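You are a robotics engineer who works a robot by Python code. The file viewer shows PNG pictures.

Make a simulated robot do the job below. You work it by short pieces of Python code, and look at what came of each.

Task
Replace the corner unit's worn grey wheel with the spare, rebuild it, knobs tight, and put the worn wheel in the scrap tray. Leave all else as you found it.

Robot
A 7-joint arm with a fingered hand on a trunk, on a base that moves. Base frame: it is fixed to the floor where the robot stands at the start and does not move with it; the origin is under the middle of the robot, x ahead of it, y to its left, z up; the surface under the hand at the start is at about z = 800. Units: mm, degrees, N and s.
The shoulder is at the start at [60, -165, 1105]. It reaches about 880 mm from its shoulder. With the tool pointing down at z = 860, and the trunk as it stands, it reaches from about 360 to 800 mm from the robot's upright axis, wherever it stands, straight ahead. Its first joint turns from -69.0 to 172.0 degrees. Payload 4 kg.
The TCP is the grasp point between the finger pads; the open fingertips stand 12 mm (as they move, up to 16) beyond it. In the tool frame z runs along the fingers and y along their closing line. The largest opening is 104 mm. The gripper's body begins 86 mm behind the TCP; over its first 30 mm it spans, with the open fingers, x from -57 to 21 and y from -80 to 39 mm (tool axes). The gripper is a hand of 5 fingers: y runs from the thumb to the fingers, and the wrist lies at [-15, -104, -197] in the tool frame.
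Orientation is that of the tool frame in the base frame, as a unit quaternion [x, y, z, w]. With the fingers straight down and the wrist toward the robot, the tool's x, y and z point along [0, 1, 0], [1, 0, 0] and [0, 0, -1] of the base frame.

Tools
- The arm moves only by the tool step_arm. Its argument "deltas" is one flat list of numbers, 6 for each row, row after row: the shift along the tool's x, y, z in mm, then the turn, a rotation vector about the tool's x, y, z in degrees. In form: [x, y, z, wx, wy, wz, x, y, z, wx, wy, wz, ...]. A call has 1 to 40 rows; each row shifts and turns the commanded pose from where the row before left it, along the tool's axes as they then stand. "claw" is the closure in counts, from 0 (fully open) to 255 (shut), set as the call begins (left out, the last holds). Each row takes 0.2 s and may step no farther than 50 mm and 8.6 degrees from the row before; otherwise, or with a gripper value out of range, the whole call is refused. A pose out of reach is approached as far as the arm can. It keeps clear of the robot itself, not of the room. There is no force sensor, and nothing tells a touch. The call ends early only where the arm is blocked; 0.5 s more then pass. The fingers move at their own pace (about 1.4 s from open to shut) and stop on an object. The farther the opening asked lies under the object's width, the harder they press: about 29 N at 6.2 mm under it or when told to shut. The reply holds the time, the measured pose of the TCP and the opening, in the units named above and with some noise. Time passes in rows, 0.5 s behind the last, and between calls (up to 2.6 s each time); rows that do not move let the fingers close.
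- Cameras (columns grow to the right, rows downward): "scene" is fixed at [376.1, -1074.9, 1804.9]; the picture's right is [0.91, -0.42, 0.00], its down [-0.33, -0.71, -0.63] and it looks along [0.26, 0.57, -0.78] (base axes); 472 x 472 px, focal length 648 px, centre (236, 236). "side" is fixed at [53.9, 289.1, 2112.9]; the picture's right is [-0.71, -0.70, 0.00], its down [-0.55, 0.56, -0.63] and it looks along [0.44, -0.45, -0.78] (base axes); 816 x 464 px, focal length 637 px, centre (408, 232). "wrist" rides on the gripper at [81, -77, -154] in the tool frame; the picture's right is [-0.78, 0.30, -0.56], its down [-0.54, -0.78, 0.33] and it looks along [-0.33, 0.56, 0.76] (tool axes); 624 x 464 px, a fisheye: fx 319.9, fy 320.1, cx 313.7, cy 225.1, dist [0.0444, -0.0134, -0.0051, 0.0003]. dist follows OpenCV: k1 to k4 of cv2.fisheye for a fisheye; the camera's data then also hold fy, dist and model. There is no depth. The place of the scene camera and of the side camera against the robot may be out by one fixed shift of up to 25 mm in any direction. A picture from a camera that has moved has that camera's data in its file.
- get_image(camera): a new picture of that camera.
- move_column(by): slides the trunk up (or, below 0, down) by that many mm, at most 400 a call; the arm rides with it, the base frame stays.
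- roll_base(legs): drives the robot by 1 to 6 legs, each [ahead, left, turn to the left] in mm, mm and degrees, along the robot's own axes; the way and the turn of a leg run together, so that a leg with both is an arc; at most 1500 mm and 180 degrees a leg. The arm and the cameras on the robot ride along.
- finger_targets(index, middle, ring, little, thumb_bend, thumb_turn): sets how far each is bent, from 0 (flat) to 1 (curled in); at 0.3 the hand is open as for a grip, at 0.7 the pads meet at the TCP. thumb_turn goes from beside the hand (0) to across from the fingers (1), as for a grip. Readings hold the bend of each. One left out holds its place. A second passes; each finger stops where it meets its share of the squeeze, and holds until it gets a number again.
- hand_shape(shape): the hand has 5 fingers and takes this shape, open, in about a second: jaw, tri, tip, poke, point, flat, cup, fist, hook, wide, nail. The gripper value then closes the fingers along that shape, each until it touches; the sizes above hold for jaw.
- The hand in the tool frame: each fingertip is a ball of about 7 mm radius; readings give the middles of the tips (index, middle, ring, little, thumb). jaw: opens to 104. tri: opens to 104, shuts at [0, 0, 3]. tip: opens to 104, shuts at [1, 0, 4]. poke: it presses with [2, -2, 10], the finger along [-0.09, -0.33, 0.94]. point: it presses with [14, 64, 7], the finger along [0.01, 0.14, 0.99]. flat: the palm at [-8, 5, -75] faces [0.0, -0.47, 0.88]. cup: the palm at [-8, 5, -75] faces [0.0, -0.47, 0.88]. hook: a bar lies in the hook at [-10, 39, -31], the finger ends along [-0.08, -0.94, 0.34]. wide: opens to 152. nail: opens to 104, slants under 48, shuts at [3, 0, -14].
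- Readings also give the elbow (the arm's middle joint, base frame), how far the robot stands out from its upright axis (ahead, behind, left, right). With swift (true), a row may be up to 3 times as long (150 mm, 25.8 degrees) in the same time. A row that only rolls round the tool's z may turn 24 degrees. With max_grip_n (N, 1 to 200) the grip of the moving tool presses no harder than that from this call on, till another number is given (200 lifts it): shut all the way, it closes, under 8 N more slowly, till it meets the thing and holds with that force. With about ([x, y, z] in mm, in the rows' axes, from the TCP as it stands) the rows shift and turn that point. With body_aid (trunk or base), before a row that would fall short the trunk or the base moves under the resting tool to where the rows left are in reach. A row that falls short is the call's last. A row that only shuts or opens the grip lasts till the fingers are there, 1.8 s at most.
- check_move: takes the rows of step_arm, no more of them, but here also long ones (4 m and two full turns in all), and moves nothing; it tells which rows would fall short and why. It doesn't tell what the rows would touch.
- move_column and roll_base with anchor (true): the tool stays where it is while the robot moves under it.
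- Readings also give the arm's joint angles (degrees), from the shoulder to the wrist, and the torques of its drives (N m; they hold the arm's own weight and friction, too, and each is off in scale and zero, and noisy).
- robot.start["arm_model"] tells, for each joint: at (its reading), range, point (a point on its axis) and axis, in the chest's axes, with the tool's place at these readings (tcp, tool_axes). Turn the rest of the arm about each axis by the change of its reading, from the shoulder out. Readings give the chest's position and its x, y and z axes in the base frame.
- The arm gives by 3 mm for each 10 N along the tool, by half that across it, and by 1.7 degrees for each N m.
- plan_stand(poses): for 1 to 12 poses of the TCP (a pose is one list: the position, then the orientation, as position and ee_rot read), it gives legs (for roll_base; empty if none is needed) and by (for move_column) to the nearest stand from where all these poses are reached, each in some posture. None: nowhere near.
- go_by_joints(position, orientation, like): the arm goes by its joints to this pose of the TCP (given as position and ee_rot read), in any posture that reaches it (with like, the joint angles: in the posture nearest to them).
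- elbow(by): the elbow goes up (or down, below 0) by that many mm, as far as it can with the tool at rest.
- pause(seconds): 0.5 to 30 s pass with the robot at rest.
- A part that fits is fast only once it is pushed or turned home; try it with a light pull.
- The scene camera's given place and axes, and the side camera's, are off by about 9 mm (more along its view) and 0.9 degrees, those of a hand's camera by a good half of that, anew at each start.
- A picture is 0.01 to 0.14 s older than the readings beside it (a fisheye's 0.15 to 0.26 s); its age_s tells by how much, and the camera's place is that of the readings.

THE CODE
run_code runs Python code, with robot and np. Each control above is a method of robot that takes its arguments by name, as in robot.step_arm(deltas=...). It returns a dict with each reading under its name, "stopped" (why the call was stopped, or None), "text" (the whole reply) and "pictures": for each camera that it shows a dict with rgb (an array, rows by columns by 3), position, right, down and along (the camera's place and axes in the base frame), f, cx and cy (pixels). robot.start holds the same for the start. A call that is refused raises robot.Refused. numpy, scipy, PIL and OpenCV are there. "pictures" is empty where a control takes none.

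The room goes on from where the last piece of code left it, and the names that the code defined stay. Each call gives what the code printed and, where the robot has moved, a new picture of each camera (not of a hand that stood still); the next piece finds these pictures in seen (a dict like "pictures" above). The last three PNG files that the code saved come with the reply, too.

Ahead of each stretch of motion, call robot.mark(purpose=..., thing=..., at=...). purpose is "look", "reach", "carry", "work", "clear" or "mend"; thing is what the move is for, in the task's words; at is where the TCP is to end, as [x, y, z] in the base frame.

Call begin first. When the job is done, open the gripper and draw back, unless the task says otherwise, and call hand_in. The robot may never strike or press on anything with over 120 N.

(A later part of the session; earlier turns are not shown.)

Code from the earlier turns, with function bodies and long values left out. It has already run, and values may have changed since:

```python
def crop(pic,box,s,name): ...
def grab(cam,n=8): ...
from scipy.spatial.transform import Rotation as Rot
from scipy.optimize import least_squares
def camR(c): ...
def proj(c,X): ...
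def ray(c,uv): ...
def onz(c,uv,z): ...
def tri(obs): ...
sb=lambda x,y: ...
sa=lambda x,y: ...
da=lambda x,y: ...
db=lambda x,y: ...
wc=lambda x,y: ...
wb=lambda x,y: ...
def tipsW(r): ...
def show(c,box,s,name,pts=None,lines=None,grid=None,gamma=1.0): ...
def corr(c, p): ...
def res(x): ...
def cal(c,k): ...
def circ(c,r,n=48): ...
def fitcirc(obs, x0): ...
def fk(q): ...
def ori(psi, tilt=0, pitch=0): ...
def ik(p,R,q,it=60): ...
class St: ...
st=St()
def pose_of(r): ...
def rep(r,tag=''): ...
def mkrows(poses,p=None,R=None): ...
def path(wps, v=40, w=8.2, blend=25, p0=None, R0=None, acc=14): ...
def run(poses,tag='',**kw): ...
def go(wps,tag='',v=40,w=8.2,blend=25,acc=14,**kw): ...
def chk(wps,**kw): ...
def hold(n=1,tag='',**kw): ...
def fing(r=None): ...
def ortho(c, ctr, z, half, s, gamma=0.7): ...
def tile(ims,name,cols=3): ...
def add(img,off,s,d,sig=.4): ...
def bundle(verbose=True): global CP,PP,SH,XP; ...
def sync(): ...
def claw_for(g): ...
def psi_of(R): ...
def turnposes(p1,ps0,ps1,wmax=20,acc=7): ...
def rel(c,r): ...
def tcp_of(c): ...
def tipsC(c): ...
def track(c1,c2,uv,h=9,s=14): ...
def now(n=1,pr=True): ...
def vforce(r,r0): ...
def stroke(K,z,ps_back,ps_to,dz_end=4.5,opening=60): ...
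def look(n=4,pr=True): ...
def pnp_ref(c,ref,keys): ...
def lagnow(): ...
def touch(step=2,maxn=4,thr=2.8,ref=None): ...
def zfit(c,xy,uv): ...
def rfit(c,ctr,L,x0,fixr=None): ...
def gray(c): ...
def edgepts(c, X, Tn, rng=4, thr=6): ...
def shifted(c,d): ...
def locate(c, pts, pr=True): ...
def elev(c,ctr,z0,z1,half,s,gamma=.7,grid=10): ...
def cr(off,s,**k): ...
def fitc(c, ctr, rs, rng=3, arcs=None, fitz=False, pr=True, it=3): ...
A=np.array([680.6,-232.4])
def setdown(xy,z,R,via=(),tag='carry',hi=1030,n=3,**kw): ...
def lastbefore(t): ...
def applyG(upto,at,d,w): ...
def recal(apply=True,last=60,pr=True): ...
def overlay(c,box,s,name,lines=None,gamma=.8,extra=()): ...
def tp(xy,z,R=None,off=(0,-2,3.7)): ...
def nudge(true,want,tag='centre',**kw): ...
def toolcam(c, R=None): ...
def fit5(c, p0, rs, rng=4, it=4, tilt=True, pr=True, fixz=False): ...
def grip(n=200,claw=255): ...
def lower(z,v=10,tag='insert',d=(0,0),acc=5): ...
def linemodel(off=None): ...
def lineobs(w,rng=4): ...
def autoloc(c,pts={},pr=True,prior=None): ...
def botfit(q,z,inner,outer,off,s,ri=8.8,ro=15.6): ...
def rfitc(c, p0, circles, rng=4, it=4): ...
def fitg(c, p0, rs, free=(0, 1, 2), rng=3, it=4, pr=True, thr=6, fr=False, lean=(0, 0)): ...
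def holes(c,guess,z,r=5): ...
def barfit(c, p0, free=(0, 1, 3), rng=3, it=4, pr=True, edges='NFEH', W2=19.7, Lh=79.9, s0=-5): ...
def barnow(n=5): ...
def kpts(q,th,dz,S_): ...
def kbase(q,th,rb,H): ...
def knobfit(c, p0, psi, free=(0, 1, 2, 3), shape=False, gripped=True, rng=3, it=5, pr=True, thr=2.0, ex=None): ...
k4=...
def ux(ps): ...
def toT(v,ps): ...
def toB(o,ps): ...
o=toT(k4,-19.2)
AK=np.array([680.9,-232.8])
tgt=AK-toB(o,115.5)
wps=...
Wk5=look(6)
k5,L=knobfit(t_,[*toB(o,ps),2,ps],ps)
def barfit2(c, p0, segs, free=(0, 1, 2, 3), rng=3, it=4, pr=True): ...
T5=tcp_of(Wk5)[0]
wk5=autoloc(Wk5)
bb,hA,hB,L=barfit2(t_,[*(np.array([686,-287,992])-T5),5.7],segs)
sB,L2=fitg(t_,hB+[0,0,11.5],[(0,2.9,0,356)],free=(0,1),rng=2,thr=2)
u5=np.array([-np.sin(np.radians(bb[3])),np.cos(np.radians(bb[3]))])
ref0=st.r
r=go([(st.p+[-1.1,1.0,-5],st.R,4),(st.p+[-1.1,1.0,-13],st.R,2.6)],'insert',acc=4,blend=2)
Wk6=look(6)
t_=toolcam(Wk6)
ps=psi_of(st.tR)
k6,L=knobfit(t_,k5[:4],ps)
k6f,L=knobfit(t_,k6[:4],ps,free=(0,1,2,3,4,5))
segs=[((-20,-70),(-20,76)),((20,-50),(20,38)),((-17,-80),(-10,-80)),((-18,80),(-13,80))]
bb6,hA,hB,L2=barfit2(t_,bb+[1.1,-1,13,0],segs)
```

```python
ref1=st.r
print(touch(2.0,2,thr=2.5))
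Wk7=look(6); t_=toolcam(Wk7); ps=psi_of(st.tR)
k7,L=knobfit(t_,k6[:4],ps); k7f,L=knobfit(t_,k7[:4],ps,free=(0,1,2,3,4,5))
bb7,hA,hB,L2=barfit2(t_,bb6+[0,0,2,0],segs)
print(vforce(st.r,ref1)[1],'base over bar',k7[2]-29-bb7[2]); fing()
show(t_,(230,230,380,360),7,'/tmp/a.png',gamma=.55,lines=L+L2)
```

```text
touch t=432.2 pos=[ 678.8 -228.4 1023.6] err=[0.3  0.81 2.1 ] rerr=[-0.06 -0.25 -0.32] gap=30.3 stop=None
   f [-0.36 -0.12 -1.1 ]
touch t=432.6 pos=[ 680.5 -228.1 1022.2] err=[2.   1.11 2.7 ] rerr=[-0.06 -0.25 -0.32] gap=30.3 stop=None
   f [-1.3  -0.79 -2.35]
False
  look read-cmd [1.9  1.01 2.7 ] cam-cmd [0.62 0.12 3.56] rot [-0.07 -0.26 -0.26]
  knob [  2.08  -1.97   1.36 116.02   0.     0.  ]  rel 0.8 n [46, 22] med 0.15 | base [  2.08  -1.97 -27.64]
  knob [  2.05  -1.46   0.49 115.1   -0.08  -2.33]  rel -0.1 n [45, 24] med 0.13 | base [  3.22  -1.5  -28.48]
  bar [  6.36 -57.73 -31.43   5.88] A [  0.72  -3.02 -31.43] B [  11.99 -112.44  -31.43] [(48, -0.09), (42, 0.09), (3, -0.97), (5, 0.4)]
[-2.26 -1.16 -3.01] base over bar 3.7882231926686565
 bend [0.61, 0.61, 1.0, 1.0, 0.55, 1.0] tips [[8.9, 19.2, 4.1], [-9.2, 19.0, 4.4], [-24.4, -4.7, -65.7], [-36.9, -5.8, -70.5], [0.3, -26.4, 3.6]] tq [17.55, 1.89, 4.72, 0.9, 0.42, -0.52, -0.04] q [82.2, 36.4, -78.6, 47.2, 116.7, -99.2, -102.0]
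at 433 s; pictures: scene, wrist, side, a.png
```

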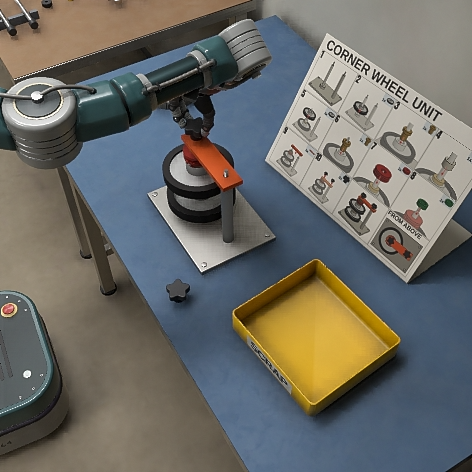

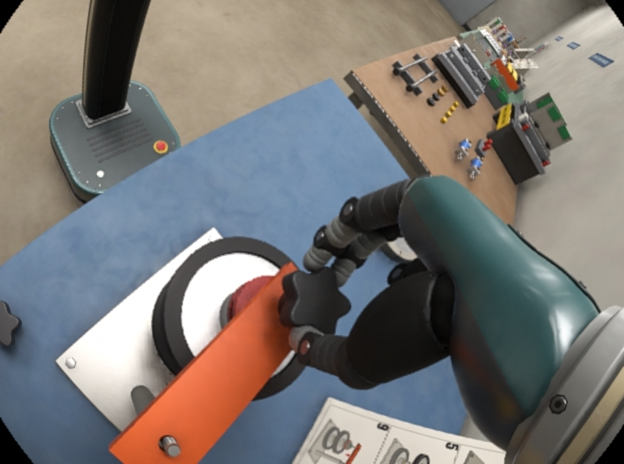

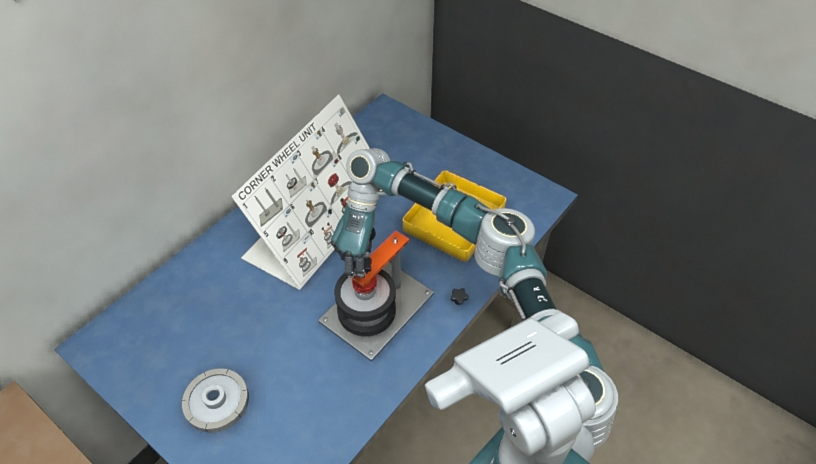

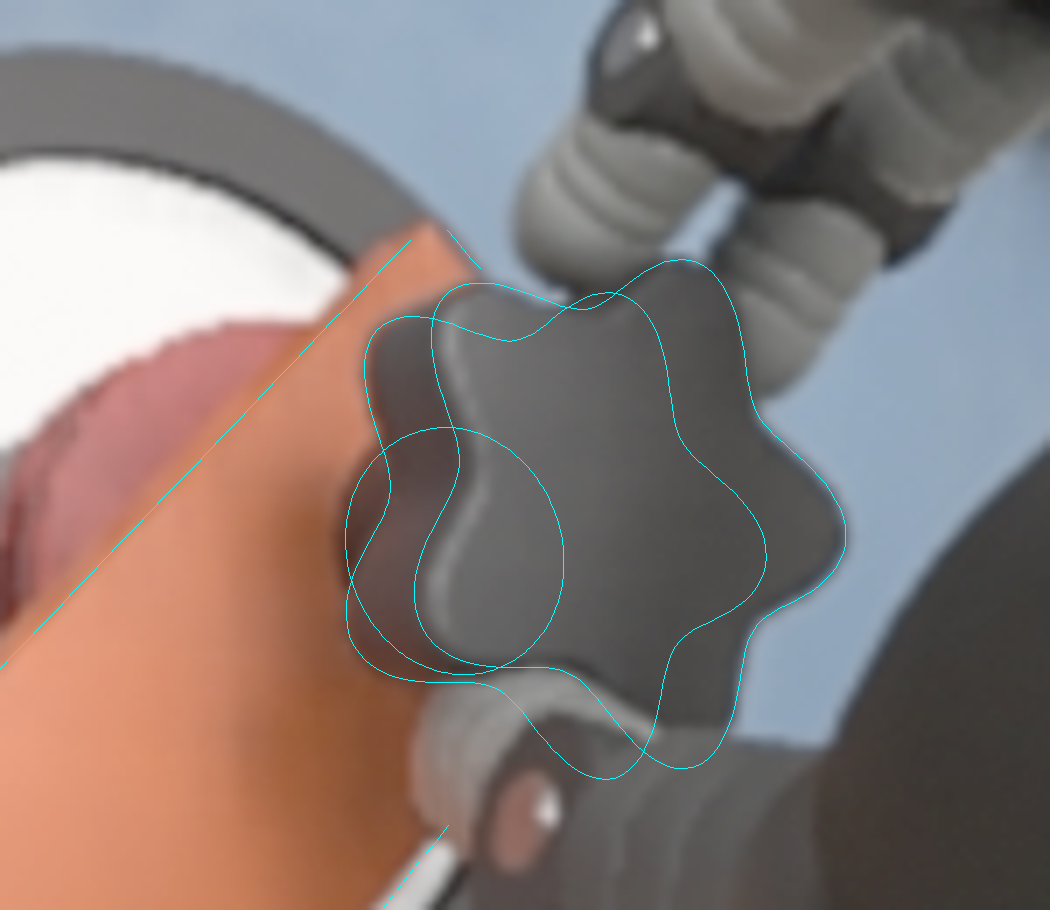

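```python
def kturn(K1,z1,ps1,o=(0,0),wmax=21,acc=7,tag='turn',**kw):
    ps0=st.psi; K0=st.p[:2]+toB(o,ps0); z0=st.p[2]; L_=abs(ps1-ps0); n=1
    while True:
        v=np.minimum(wmax,np.minimum(np.arange(1,n+1),np.arange(n,0,-1))*acc-acc*.35)
        if v.sum()>=L_: break
        n+=1
    P_=[]
    for u_ in np.cumsum(v)/v.sum():
        a=ps0+(ps1-ps0)*u_; P_.append((np.r_[K0+(np.array(K1)-K0)*u_-toB(o,a),z0+(z1-z0)*u_],ori(a)))
    r=run(P_,tag,**kw); st.psi=psi_of(st.R); return r
st.psi=psi_of(st.R); o=toT(k7,ps); print(o,st.p)
robot.mark(purpose='work',thing='knob',at=[*map(float,AK),1018])
try:
    r=kturn(AK,1018.2,-100.5,o=o,wmax=16,acc=6)
except robot.Refused as e: print(e)
fing()
Wk8=look(6); t_=toolcam(Wk8); ps=psi_of(st.tR)
k8,L=knobfit(t_,[*toB(o,ps),1.5,ps],ps); k8f,L=knobfit(t_,k8[:4],ps,free=(0,1,2,3,4,5))
print('top',tcp_of(Wk8)[0]+k8[:3])
show(t_,(230,230,380,360),6,'/tmp/a.png',gamma=.55,lines=L)
```

```text
[-1.04 -2.67] [ 678.5  -229.21 1019.5 ]
turn t=436.8 pos=[ 681.5 -235.7 1021. ] err=[ 0.07 -0.08  2.8 ] rerr=[0.   0.   0.06] gap=29.5 stop=None
 bend [0.61, 0.62, 1.0, 1.0, 0.58, 1.0] tips [[8.7, 19.3, 3.0], [-8.8, 19.0, 2.6], [-25.2, -4.4, -65.1], [-36.9, -5.8, -70.5], [-0.7, -25.6, 3.0]] tq [17.28, -1.55, 6.24, -0.75, -0.53, 0.46, 0.01] q [90.5, 31.2, -97.6, 72.9, 68.9, -112.0, 138.9]
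  look read-cmd [-0.13  0.02  2.7 ] cam-cmd [-0.76 -0.47  3.65] rot [ 0.1   0.04 -0.05]
  knob [ -0.05   3.61   3.05 -97.66   0.     0.  ]  rel 2.9 n [46, 21] med 0.25 | base [ -0.05   3.61 -25.95]
  knob [ -0.89   3.     1.29 -98.17   1.74   2.24]  rel 2.4 n [47, 20] med 0.17 | base [ -2.02   3.88 -27.67]
top [ 680.62 -232.47 1024.9 ]
at 437 s; pictures: scene, wrist, side, a.png
```

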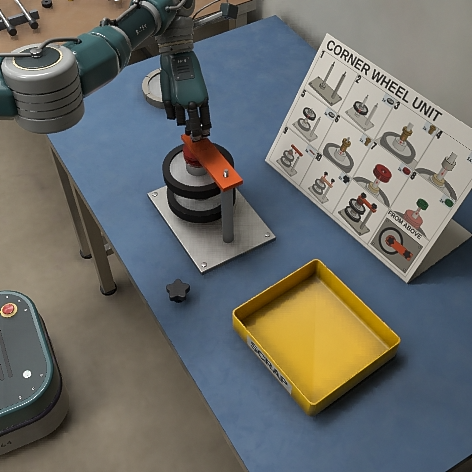

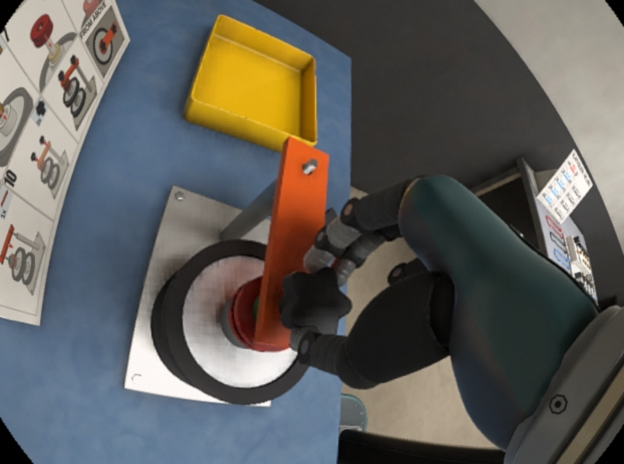

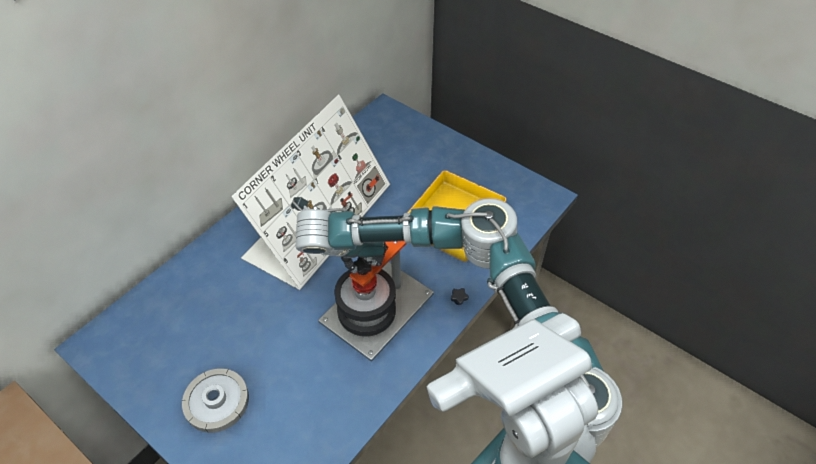

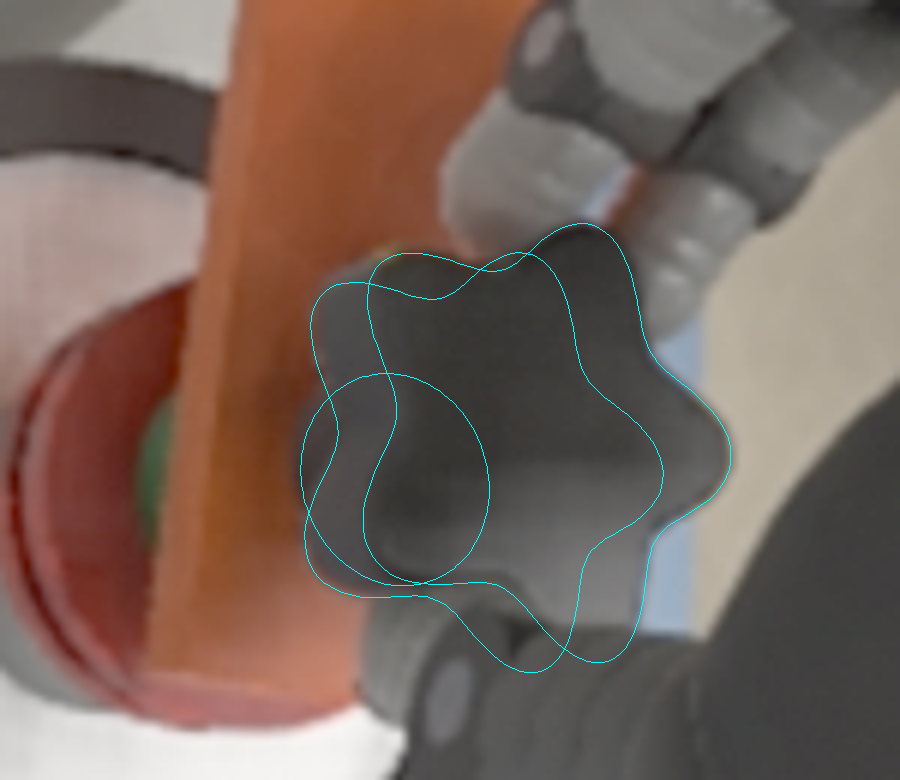

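```python
segsN=[((20,-76),(20,10)),((20,62),(20,77)),((-20,-76),(-20,-25)),((-16,-80),(16,-80)),((4,80),(17,80))]
def kstate(c,kp,segs,gripped=True,pr=True):
    t_=toolcam(c); T_,R_=tcp_of(c); ps=psi_of(R_)
    k_,L=knobfit(t_,kp,ps,gripped=gripped,pr=pr)
    b_,hA,hB,L2=barfit2(t_,[*(np.array([686,-287.3,992])-T_),5.8],segs,pr=pr,rng=4)
    return k_,b_,t_,L+L2
k8,b8,t8,L8=kstate(Wk8,k8[:4],segsN)
ref=st.r
r=run([(st.p+[0,0,2],st.R),(st.p+[0,0,4.5],st.R)],'pull')
Wk9=look(6); print('f',vforce(st.r,ref)[1])
k9,b9,t9,L9=kstate(Wk9,k8[:4],segsN)
print('knob over bar',k8[2]-b8[2],k9[2]-b9[2])
tile([show(t8,(230,120,380,370),3.6,'/tmp/x.png',gamma=.55,lines=L8),show(t9,(230,120,380,370),3.6,'/tmp/x.png',gamma=.55,lines=L9)],'/tmp/a.png',2)
```

```text
knob [ -0.05   3.61   3.05 -97.66   0.     0.  ]  rel 2.9 n [46, 21] med 0.25 | base [ -0.05   3.61 -25.95]
  bar [  5.36 -52.24 -28.63   6.06] A [ -0.45   2.45 -28.63] B [  11.16 -106.94  -28.63] [(35, 0.19), (4, -0.14), (25, -0.31), (7, -0.7), (3, 0.55)]
pull t=437.9 pos=[ 681.1 -235.6 1021.5] err=[-0.33  0.02 -1.2 ] rerr=[0.02 0.23 0.06] gap=30.1 stop=None
  look read-cmd [-0.93  0.12 -0.1 ] cam-cmd [-2.09  0.65  1.32] rot [0.18 0.25 0.19]
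f [-0.31 -1.56  7.75]
  knob [  1.2    4.29   3.71 -97.81   0.     0.  ]  rel 2.5 n [46, 16] med 0.19 | base [  1.2    4.29 -25.29]
  bar [  7.89 -51.13 -28.68   4.07] A [  3.99   3.73 -28.68] B [  11.8  -105.99  -28.68] [(23, 0.29), (7, -0.18), (24, -0.29), (5, -0.25), (5, 0.05)]
knob over bar 31.67618188832902 32.389060748664704
at 438 s; pictures: scene, wrist, side, x.png, a.png
```

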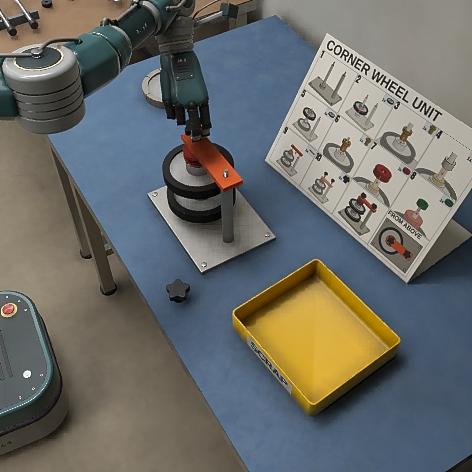

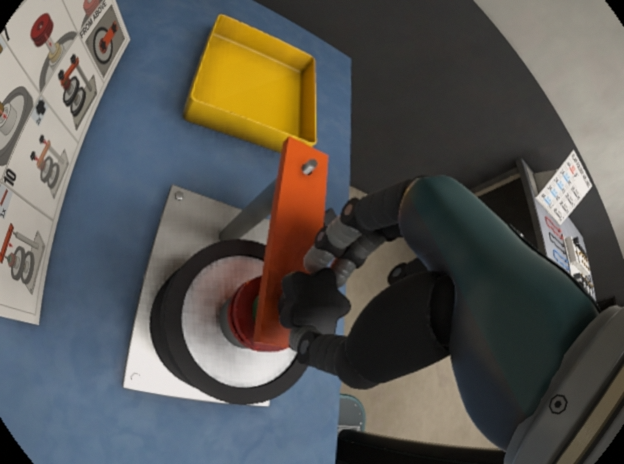

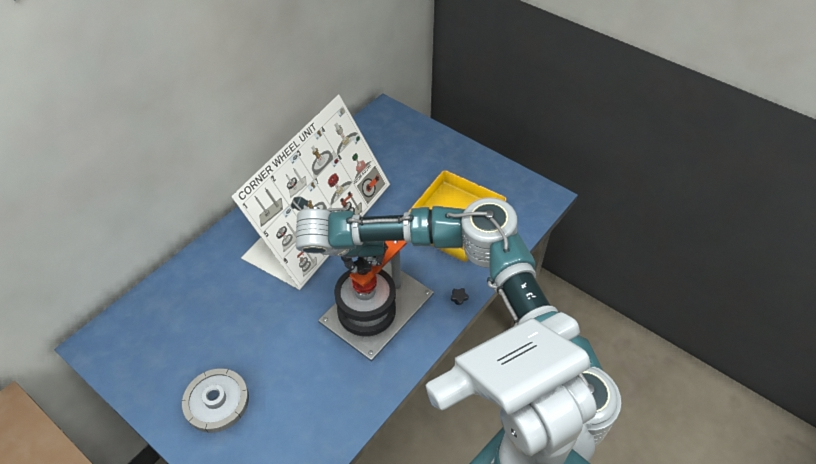

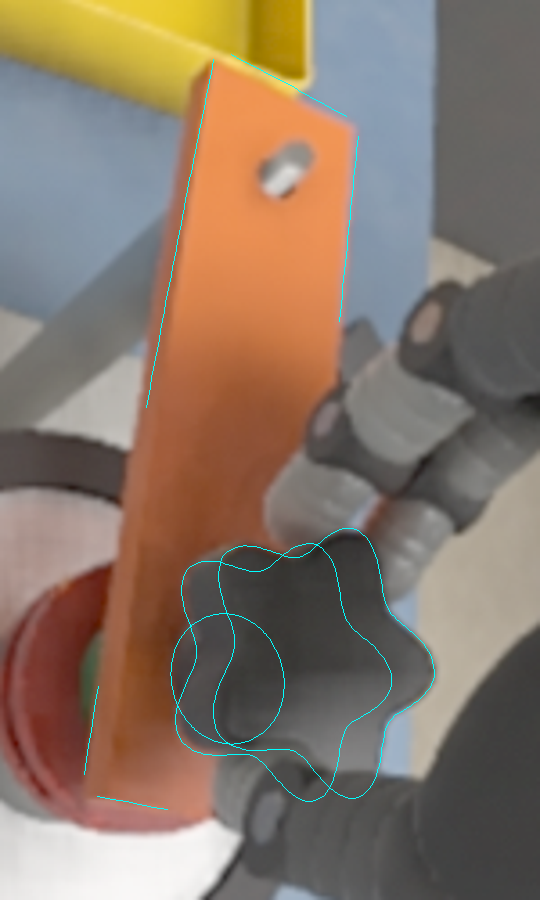

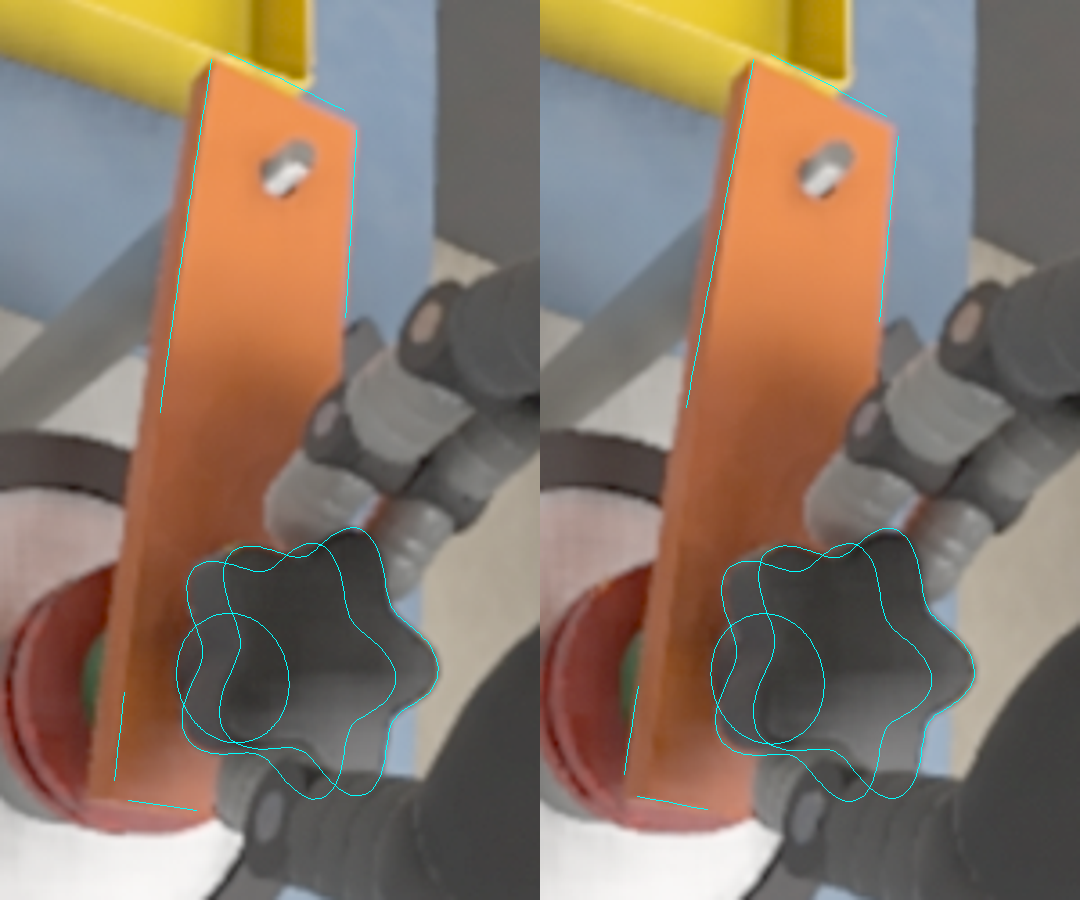

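```python
def kback(K,z,ps_back,opening=60,wait=2):
    z0=st.p[2]; p0=st.p.copy(); R0=st.R.copy()
    pre=[(p0+[0,0,(z-z0)*(i+1)/wait],R0) for i in range(wait)]
    st.p=pre[-1][0]; P_=turnposes(np.r_[K,z],st.psi,ps_back,wmax=22,acc=9); st.p=p0
    r=run(pre+P_,'back',claw=claw_for(opening)); st.psi=psi_of(st.R); return r
def kcheck(n=3,z=2,o_=(0,0),pr=True,fresh=False):
    c=look(n,False) if fresh else now(n,False); t_=toolcam(c); ps=psi_of(st.tR); best=None
    for d_ in (0,7,14):
        k_,L=knobfit(t_,[*toB(o_,ps),z,ps+d_],ps,pr=False,rng=4)
        e=kres(t_,k_,ps)
        if best is None or e<best[0]: best=(e,k_,L)
    e,k_,L=best; rel=(k_[3]-ps+36)%72-36
    if pr: print('  knob in hand',toT(k_,ps).round(1),'top',k_[2].round(1),'rel',round(rel,1),'hand',round(ps,1),'abs top',(st.t[2]+k_[2]).round(1),'fit',round(e,2))
    return rel,k_,c,t_,L
def kres(c,p,psi):
    th=np.radians(np.arange(0,360,3.)); rel=(np.degrees(th)+p[3]-psi+180)%360-180; out=[]
    for v,dz in (((rel<-44)&(rel>-122),-.7),((rel>62)&(rel<80),-p[9])):
        X=kpts(p,th[v],dz,p[6:9]); Tn=kpts(p,th[v]+.01,dz,p[6:9])-X; Tn/=np.linalg.norm(Tn,axis=1)[:,None]
        uv,n,ok=edgepts(c,X,Tn,3,1.5); d=np.abs(((proj(c,X)-uv)*n).sum(1)); d[~ok]=2; out.append(np.minimum(d,2))
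    return np.concatenate(out).mean()
TURN=214; ims=[]; zc=1019.3
for i in range(2):
    kback(AK,zc,118)
    r=hold(1,'grip',claw=255,max_grip_n=14); fing()
    r=kturn(AK,zc-.75,-100.5,wmax=21,acc=7); zc-=.75
    rel,k_,c,t_,L=kcheck(); ims.append(show(t_,(250,230,380,360),5,'/tmp/x.png',gamma=.55,lines=L)); fing()
    if abs(rel)>8 or r['stopped']: break
    TURN+=216
print(TURN); tile(ims,'/tmp/a.png',2)
```

```text
back t=442.1 pos=[ 682.7 -232.4 1021.7] err=[1.8 0.4 2.4] rerr=[0.42 0.22 0.13] gap=59.9 stop=None
grip t=444.2 pos=[ 682.8 -231.9 1021.8] err=[1.9 0.9 2.5] rerr=[0.08 0.14 0.02] gap=32.0 stop=None
 bend [0.55, 0.58, 0.99, 1.0, 0.59, 1.0] tips [[9.1, 26.7, 4.1], [-8.8, 21.7, 3.8], [-24.6, -7.3, -61.0], [-36.8, -7.6, -67.0], [1.0, -21.0, 2.8]] tq [19.69, 1.54, 4.85, 0.1, 0.54, -0.27, -0.12] q [85.0, 34.2, -85.7, 42.1, 121.2, -100.2, -107.4]
turn t=447.6 pos=[ 681.2 -232.2 1020.8] err=[0.3  0.6  2.25] rerr=[-0.35 -0.08 -0.05] gap=28.8 stop=None
  knob in hand [-0.1  0.6] top 2.9 rel 8.5 hand -100.5 abs top 1023.8 fit 0.46
 bend [0.56, 0.61, 1.0, 1.0, 0.6, 1.0] tips [[8.7, 25.5, 3.9], [-8.9, 19.2, 3.8], [-24.0, -4.6, -64.8], [-37.2, -6.2, -71.4], [-1.0, -20.4, 2.8]] tq [19.63, 1.43, 6.1, -1.69, -1.72, -0.01, 0.11] q [88.9, 31.0, -94.9, 73.0, 66.8, -113.6, 138.8]
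214
at 448 s; pictures: scene, wrist, side, x.png, a.png
```

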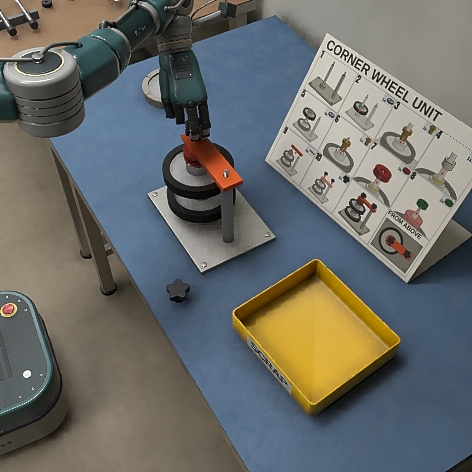

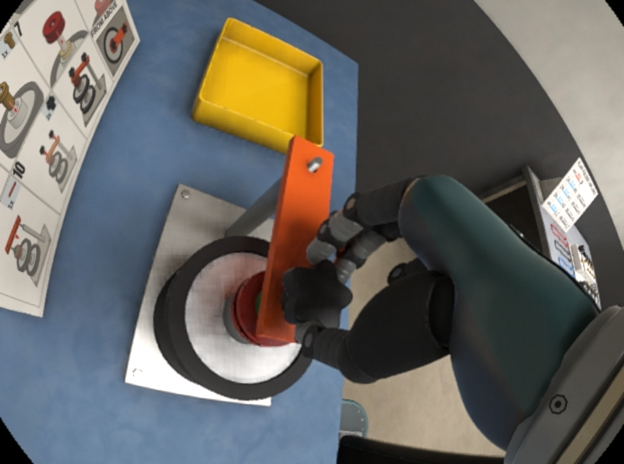

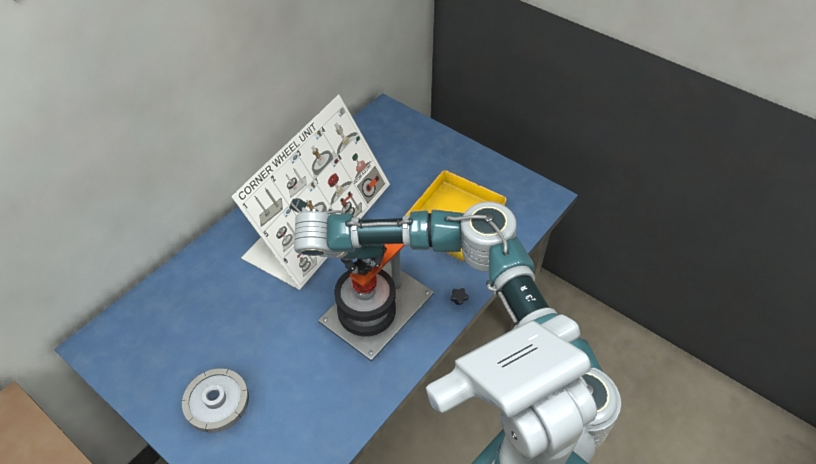

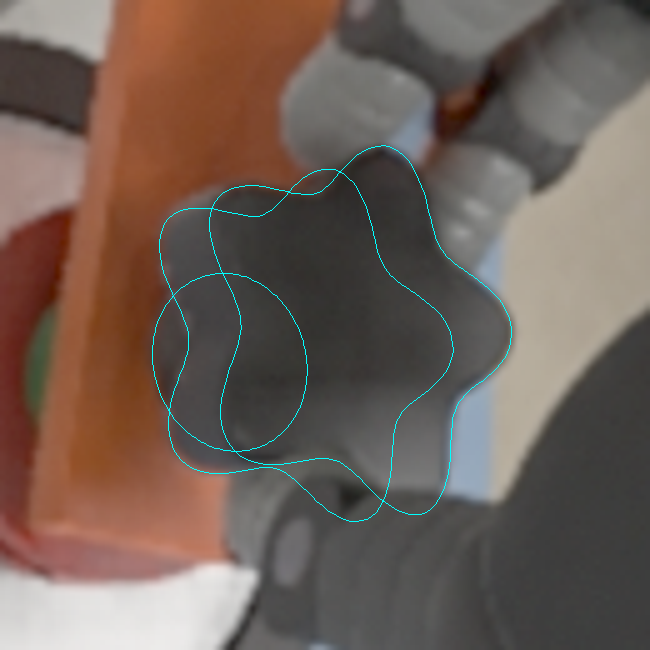

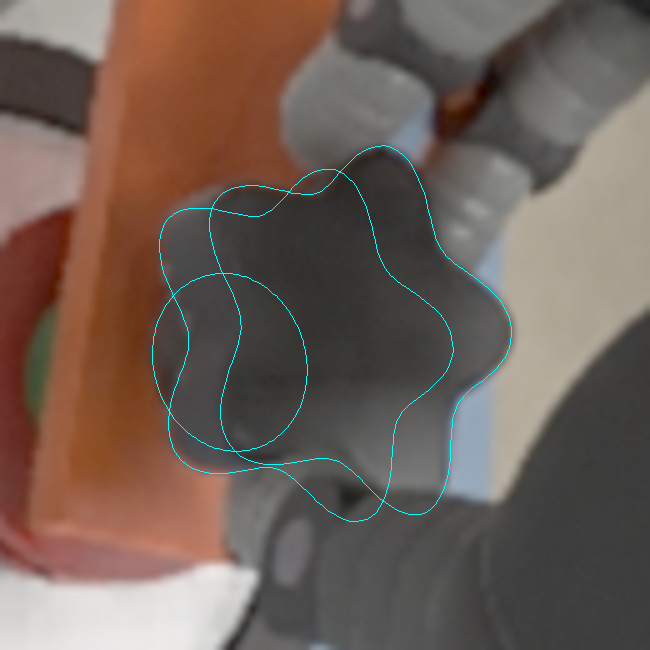

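```python
KA=-100.5+rel; TURN=116-(-98)+(118-KA); print(TURN)
ims=[]
for i in range(3):
    back=KA+216+2
    kback(AK,zc,back)
    rel0,*_=kcheck()
    r=hold(1,'grip',claw=255); fing()
    r=kturn(AK,zc-.75,-100.5,wmax=21,acc=7); zc-=.75
    rel,k_,c,t_,L=kcheck(); ims.append(show(t_,(250,230,380,360),4,'/tmp/x.png',gamma=.55,lines=L)); fing()
    TURN+=KA+216-(-100.5+rel); KA=-100.5+rel; print('TURN',TURN)
    if abs(rel)>12 or r['stopped']: break
tile(ims,'/tmp/a.png',3)
```

```text
423.99422485683385
back t=452.4 pos=[ 683.5 -230.6 1020.6] err=[2.6  2.2  2.05] rerr=[ 0.04 -0.11 -0.01] gap=60.1 stop=None
  knob in hand [-0.7  1.5] top 1.8 rel -2.3 hand 125.9 abs top 1024.3 fit 0.15
grip t=454.3 pos=[ 681.8 -231.8 1019.1] err=[0.9  1.   0.55] rerr=[-0.14  0.07 -0.26] gap=32.1 stop=None
 bend [0.57, 0.59, 0.98, 0.99, 0.58, 1.0] tips [[9.8, 23.7, 4.1], [-9.5, 21.5, 4.4], [-24.5, -7.1, -60.1], [-36.0, -7.9, -65.5], [1.0, -21.6, 2.8]] tq [20.52, 1.11, 5.07, -0.84, 0.47, -0.01, -0.17] q [87.3, 31.1, -91.3, 37.9, 123.4, -103.8, -115.8]
turn t=457.7 pos=[ 682.2 -232.1 1020.5] err=[1.3 0.7 2.7] rerr=[-0.28 -0.55  0.17] gap=28.6 stop=None
  knob in hand [-0.7 -0. ] top 2.8 rel 4.6 hand -100.2 abs top 1024.0 fit 0.37
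 bend [0.58, 0.6, 1.0, 1.0, 0.59, 1.0] tips [[9.1, 22.5, 3.4], [-9.5, 19.7, 4.0], [-24.3, -4.7, -64.6], [-36.7, -6.9, -70.0], [-1.2, -21.0, 3.8]] tq [19.21, -0.36, 6.09, -1.69, -1.14, -0.06, 0.08] q [95.7, 30.1, -106.5, 73.5, 75.3, -107.6, 141.0]
TURN 643.910339326394
back t=462.3 pos=[ 683.5 -232.  1019.2] err=[2.6 0.8 1.4] rerr=[ 0.5  -0.09  0.18] gap=59.2 stop=None
  knob in hand [0.5 1.3] top 1.5 rel -0.1 hand 122.2 abs top 1021.7 fit 0.16
grip t=464.4 pos=[ 682.5 -231.8 1018.7] err=[1.6 1.  0.9] rerr=[ 0.22  0.06 -0.04] gap=33.8 stop=None
 bend [0.56, 0.57, 0.99, 1.0, 0.59, 1.0] tips [[8.8, 25.9, 4.5], [-9.3, 24.9, 4.1], [-24.2, -6.6, -61.1], [-34.8, -7.8, -68.2], [1.0, -21.7, 2.3]] tq [20.05, 0.76, 5.07, -0.43, 0.45, -0.25, -0.15] q [86.6, 32.6, -90.6, 39.6, 124.0, -101.5, -112.7]
turn t=467.9 pos=[ 681.5 -230.5 1017.2] err=[0.6  2.3  0.15] rerr=[ 0.09 -0.24  0.06] gap=31.8 stop=None
  knob in hand [-0.7  1. ] top 3.7 rel 6.3 hand -100.4 abs top 1021.9 fit 0.4
 bend [0.57, 0.59, 1.0, 1.0, 0.59, 1.0] tips [[8.7, 24.1, 3.0], [-8.4, 21.4, 2.5], [-25.0, -5.5, -65.6], [-36.9, -6.0, -70.3], [-0.9, -21.4, 3.1]] tq [19.11, 0.31, 5.68, -2.36, -1.2, -0.21, 0.06] q [95.5, 30.2, -106.2, 73.4, 75.4, -107.6, 141.1]
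TURN 858.156546832196
back t=472.6 pos=[ 682.  -231.7 1018.1] err=[1.1  1.1  1.05] rerr=[0.44 0.13 0.24] gap=58.6 stop=None
  knob in hand [-0.3  1.5] top 3.2 rel -4.5 hand 124.1 abs top 1022.3 fit 0.15
grip t=474.4 pos=[ 682.1 -231.8 1018.3] err=[1.2  1.   1.25] rerr=[0.33 0.1  0.13] gap=35.0 stop=None
 bend [0.56, 0.55, 0.96, 0.97, 0.58, 1.0] tips [[8.5, 25.4, 4.6], [-9.3, 26.1, 4.2], [-25.2, -7.1, -57.0], [-35.6, -7.8, -62.8], [0.2, -22.4, 2.5]] tq [19.35, 0.85, 5.04, 0.95, 0.87, -0.14, -0.13] q [85.7, 31.6, -88.9, 38.3, 122.0, -102.9, -114.4]
turn t=477.9 pos=[ 681.4 -231.1 1016.9] err=[0.5 1.7 0.6] rerr=[-0.01 -0.11  0.4 ] gap=29.7 stop=None
  knob in hand [-1.1  0.6] top 3.6 rel 3.0 hand -100.3 abs top 1022.2 fit 0.4
 bend [0.58, 0.59, 1.0, 1.0, 0.59, 1.0] tips [[8.8, 23.3, 3.8], [-10.3, 22.6, 3.2], [-25.5, -4.0, -65.7], [-36.8, -6.2, -69.6], [-0.1, -20.8, 3.8]] tq [19.09, 0.75, 4.88, -1.02, -0.6, -0.73, -0.03] q [95.7, 30.0, -107.2, 73.5, 75.9, -107.0, 141.2]
TURN 1077.482869842689
at 478 s; pictures: scene, wrist, side, x.png, a.png
```

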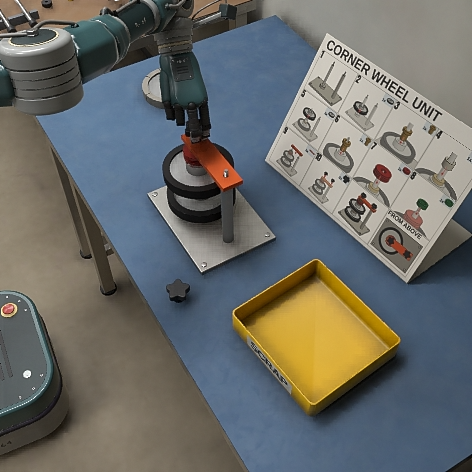

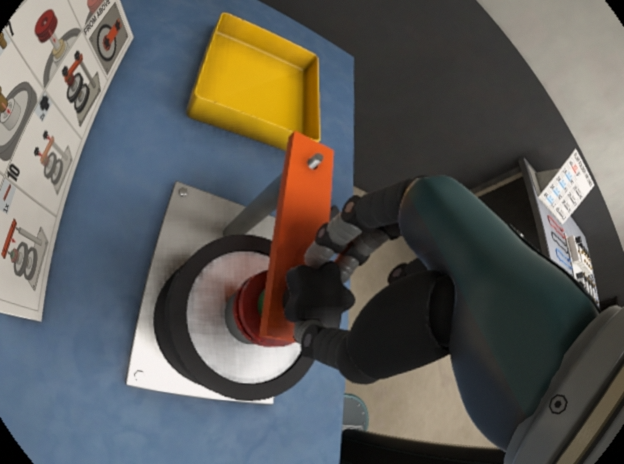

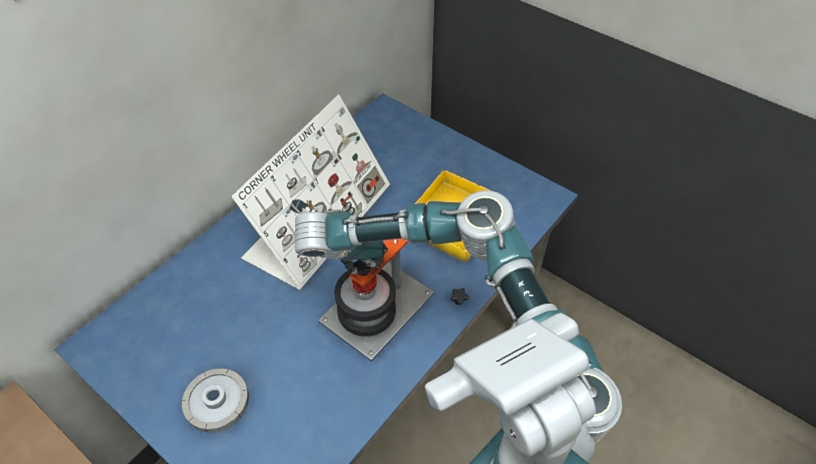

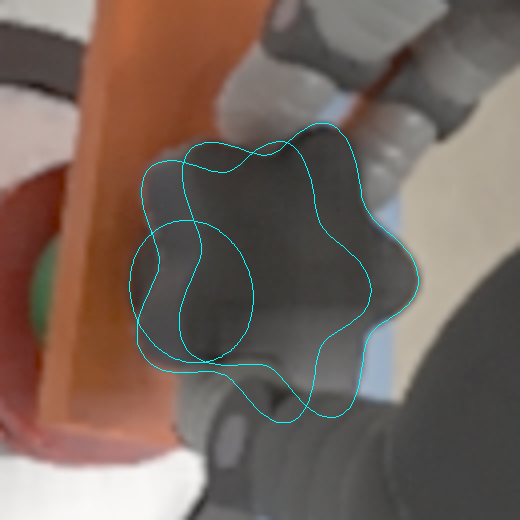

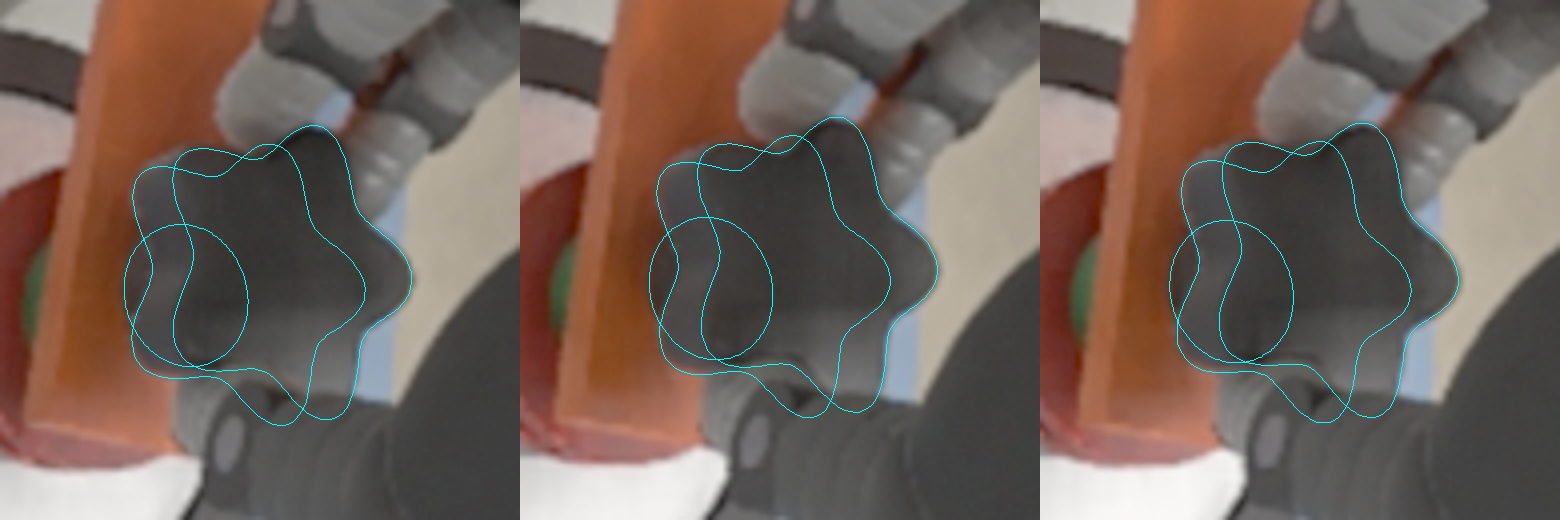

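```python
back=KA+216+1
kback(AK,zc,back)
rel0,*_=kcheck()
r=hold(1,'grip',claw=255); fing()
r=kturn(AK,zc-.75,-100.5,wmax=21,acc=5); zc-=.75
rel,k_,c,t_,L=kcheck(fresh=True); show(t_,(250,230,380,360),5,'/tmp/a.png',gamma=.55,lines=L); fing()
TURN+=KA+216-(-100.5+rel); KA=-100.5+rel; print('TURN',TURN)
```

```text
back t=482.6 pos=[ 682.1 -232.9 1016.9] err=[ 1.2 -0.1  0.6] rerr=[0.22 0.06 0.14] gap=59.5 stop=None
  knob in hand [-1.2  1. ] top 2.6 rel -2.8 hand 119.5 abs top 1020.9 fit 0.12
grip t=484.4 pos=[ 682.3 -232.8 1016.7] err=[1.4 0.  0.4] rerr=[0.08 0.14 0.03] gap=34.2 stop=None
 bend [0.55, 0.55, 0.96, 0.96, 0.59, 1.0] tips [[8.7, 26.5, 3.8], [-8.5, 25.9, 3.3], [-25.9, -6.9, -55.5], [-36.0, -7.6, -61.4], [-0.2, -23.0, 2.5]] tq [19.84, 1.08, 5.08, 0.58, 0.92, -0.02, -0.07] q [86.0, 33.9, -88.5, 41.8, 122.9, -100.3, -109.3]
turn t=488.0 pos=[ 681.4 -231.4 1016.1] err=[0.5  1.4  0.55] rerr=[ 0.07 -0.47  0.29] gap=31.8 stop=None
  knob in hand [-0.7  1. ] top 5.3 rel 3.4 hand -100.1 abs top 1022.1 fit 0.33
 bend [0.57, 0.58, 1.0, 1.0, 0.59, 1.0] tips [[8.9, 23.6, 3.1], [-9.6, 23.9, 3.5], [-24.8, -4.5, -66.3], [-37.3, -6.2, -71.4], [-0.9, -20.1, 1.5]] tq [19.5, 1.21, 5.95, -1.14, -1.37, -0.01, 0.09] q [88.8, 30.9, -96.0, 73.0, 67.1, -112.2, 139.1]
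TURN 1293.0706860519172
at 489 s; pictures: scene, wrist, side, a.png
```

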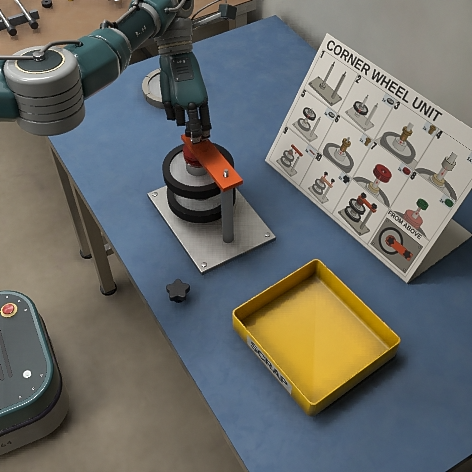

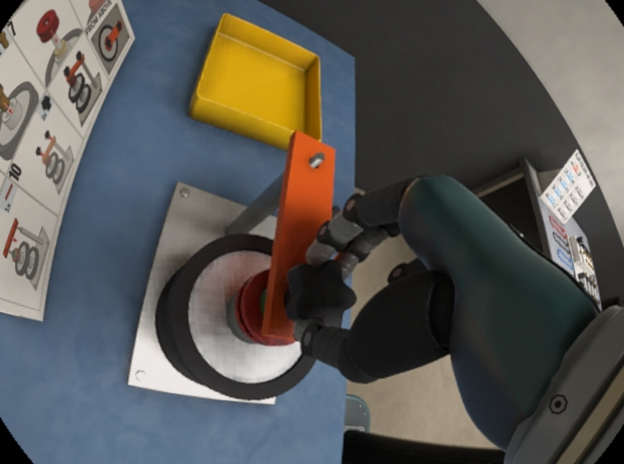

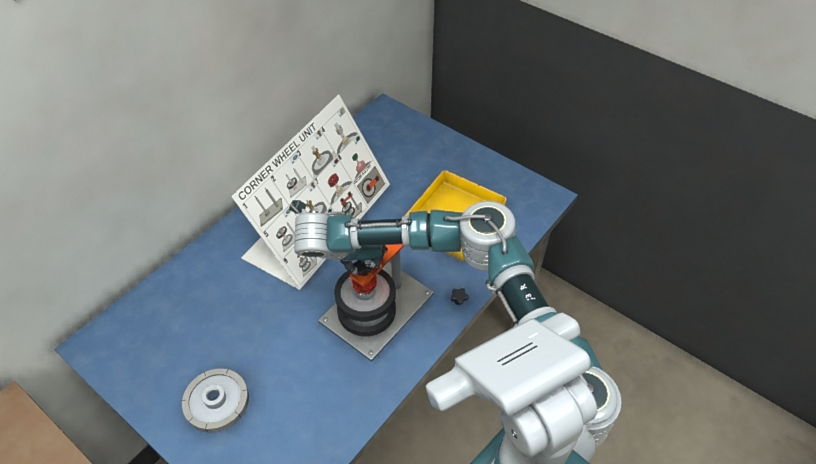

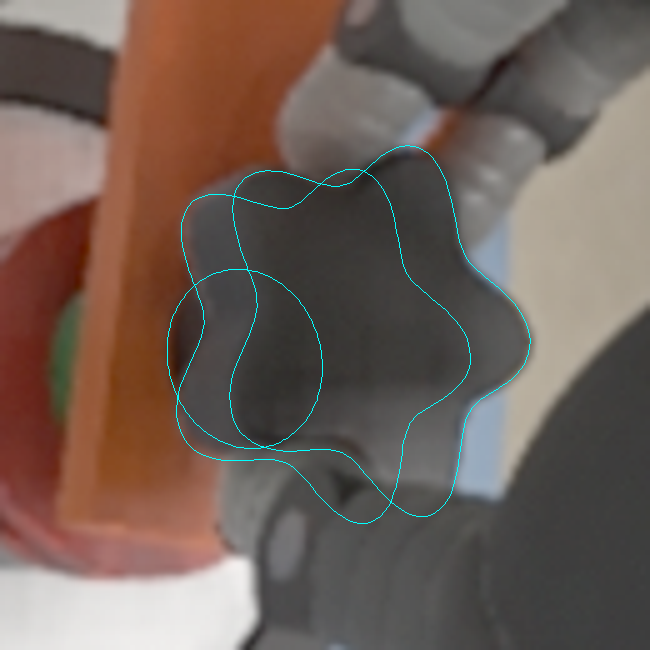

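```python
zc=1015.8
kback(AK,zc,KA+216+.5)
rel0,*_=kcheck()
r=grip(200); rel0,k_,c,t_,L=kcheck(); K0=psi_of(st.tR)+rel0; ref=st.r
def tighten(K,z,step,n,rel0,lim=5,o_=(0,0)):
    for i in range(n):
        r=kturn(K,z,st.psi-step,wmax=13,acc=9,tag='tighten')
        rel,k_,c,t_,L=kcheck(z=3.5,o_=o_); e=(psi_of(pose_of(r)[1])-st.psi+180)%360-180
        print('   knob angle',round(psi_of(st.tR)+rel,1),'hand lag',round(e,2),'tips',[t[:2] for t in np.array(r['fingertips'])[[0,1,4]].tolist()],'tq',r['joint torques'])
        if rel-rel0>lim or e>.9 or r['stopped']: break
    show(t_,(250,230,380,360),5,'/tmp/a.png',gamma=.55,lines=L); return rel
rel=tighten(AK,zc-.3,24,9,rel0)
```

```text
back t=493.2 pos=[ 682.1 -231.4 1015.5] err=[ 1.2  1.4 -0.3] rerr=[0.33 0.09 0.34] gap=59.6 stop=None
  knob in hand [-0.1  1.1] top 2.4 rel -1.3 hand 119.6 abs top 1018.9 fit 0.13
grip t=495.0 pos=[ 682.4 -231.3 1015.1] err=[ 1.5  1.5 -0.7] rerr=[0.16 0.28 0.01] gap=32.1 stop=None
grip t=495.9 pos=[ 683.4 -230.6 1016. ] err=[2.5 2.2 0.2] rerr=[0.16 0.28 0.01] gap=28.7 stop=None
 bend [0.57, 0.63, 1.0, 1.0, 0.59, 1.0] tips [[8.3, 23.0, 4.4], [-10.2, 18.5, 2.3], [-24.7, -5.6, -65.7], [-36.2, -5.8, -68.8], [1.4, -20.1, 1.7]] tq [19.91, 0.42, 5.13, 0.95, 1.08, -0.49, -0.06] q [85.1, 33.6, -87.7, 41.4, 122.2, -100.1, -109.6]
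  knob in hand [-0.   1.9] top 3.5 rel -0.9 hand 119.4 abs top 1020.3 fit 0.17
tighten t=497.0 pos=[ 681.9 -233.6 1016.2] err=[ 1.  -0.8  0.7] rerr=[-0.12  0.11  0.19] gap=27.9 stop=None
  knob in hand [-0.9  2.2] top 2.7 rel 2.8 hand 95.7 abs top 1019.4 fit 0.19
   knob angle 98.5 hand lag 0.19 tips [[9.3, 24.1], [-9.4, 17.9], [0.0, -19.9]] tq [18.54, -0.18, 7.82, 0.5, 1.1, 0.41, -0.16]
tighten t=498.1 pos=[ 681.4 -233.8 1015.9] err=[ 0.5 -1.   0.4] rerr=[ 0.24  0.08 -0.07] gap=26.9 stop=None
  knob in hand [-0.5  2.3] top 2.7 rel 1.8 hand 71.4 abs top 1019.2 fit 0.3
   knob angle 73.3 hand lag -0.07 tips [[10.2, 22.9], [-9.4, 17.9], [0.0, -19.9]] tq [16.2, -1.01, 7.11, 1.2, 0.94, 0.49, -0.11]
tighten t=499.2 pos=[ 680.9 -233.3 1014.6] err=[ 0.  -0.5 -0.9] rerr=[ 0.21 -0.08  0.27] gap=25.5 stop=None
  knob in hand [-0.1  2.2] top 3.4 rel 0.6 hand 47.8 abs top 1020.0 fit 0.15
   knob angle 48.4 hand lag 0.27 tips [[10.2, 22.9], [-10.0, 17.5], [0.7, -20.0]] tq [15.06, -0.5, 7.73, 1.35, 0.65, 0.89, 0.06]
tighten t=500.2 pos=[ 680.5 -232.5 1016.2] err=[-0.4  0.3  0.7] rerr=[ 0.25 -0.03  0.24] gap=25.1 stop=None
  knob in hand [-0.1  2.1] top 3.5 rel 0.6 hand 23.7 abs top 1020.4 fit 0.16
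   knob angle 24.3 hand lag 0.24 tips [[10.2, 22.9], [-10.0, 17.5], [0.7, -20.0]] tq [14.63, -1.19, 9.12, 0.56, 0.04, 1.31, 0.01]
tighten t=501.1 pos=[ 680.2 -232.2 1016.2] err=[-0.7  0.6  0.7] rerr=[ 0.32 -0.16  0.08] gap=25.0 stop=None
  knob in hand [-0.4  2.1] top 3.1 rel 1.6 hand -0.4 abs top 1019.0 fit 0.18
   knob angle 1.2 hand lag 0.08 tips [[10.2, 22.9], [-9.5, 17.7], [0.4, -19.2]] tq [15.39, -3.39, 9.77, 0.58, -0.55, 1.22, 0.11]
tighten t=502.2 pos=[ 679.7 -232.8 1015.3] err=[-1.2  0.  -0.2] rerr=[ 0.03 -0.25  0.33] gap=24.9 stop=None
  knob in hand [-0.1  1.6] top 3.8 rel 2.1 hand -24.2 abs top 1021.2 fit 0.33
   knob angle -22.1 hand lag 0.33 tips [[10.6, 22.4], [-9.5, 17.7], [0.4, -19.2]] tq [17.23, -2.32, 9.26, -0.22, -1.11, 1.05, 0.02]
tighten t=503.3 pos=[ 679.5 -231.3 1015.5] err=[-1.4  1.5  0. ] rerr=[0.11 0.04 0.3 ] gap=25.7 stop=None
  knob in hand [0.1 1.6] top 4.1 rel 1.6 hand -48.3 abs top 1020.8 fit 0.27
   knob angle -46.7 hand lag 0.3 tips [[9.0, 22.1], [-10.0, 18.3], [1.0, -20.3]] tq [18.28, -2.66, 8.27, -0.26, -0.86, 0.6, 0.04]
tighten t=504.3 pos=[ 680.3 -232.7 1015.5] err=[-0.6  0.1  0. ] rerr=[-0.13  0.1   0.52] gap=25.0 stop=None
  knob in hand [ 2.3 -0.7] top 7.0 rel 2.7 hand -72.1 abs top 1023.5 fit 0.39
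   knob angle -69.4 hand lag 0.52 tips [[9.0, 22.1], [-10.0, 18.3], [1.0, -20.3]] tq [18.47, -0.64, 7.35, -0.73, -1.11, 0.41, 0.08]
tighten t=505.3 pos=[ 682.3 -230.4 1015.2] err=[ 1.4  2.4 -0.3] rerr=[-0.11  0.12  0.73] gap=25.0 stop=None
  knob in hand [-1.3  1.2] top 4.6 rel 8.1 hand -95.8 abs top 1019.9 fit 0.46
   knob angle -87.7 hand lag 0.73 tips [[9.0, 22.1], [-8.7, 19.4], [-1.9, -18.5]] tq [18.77, 1.07, 6.45, -0.58, -0.57, -0.6, 0.12]
at 505 s; pictures: scene, wrist, side, a.png
```

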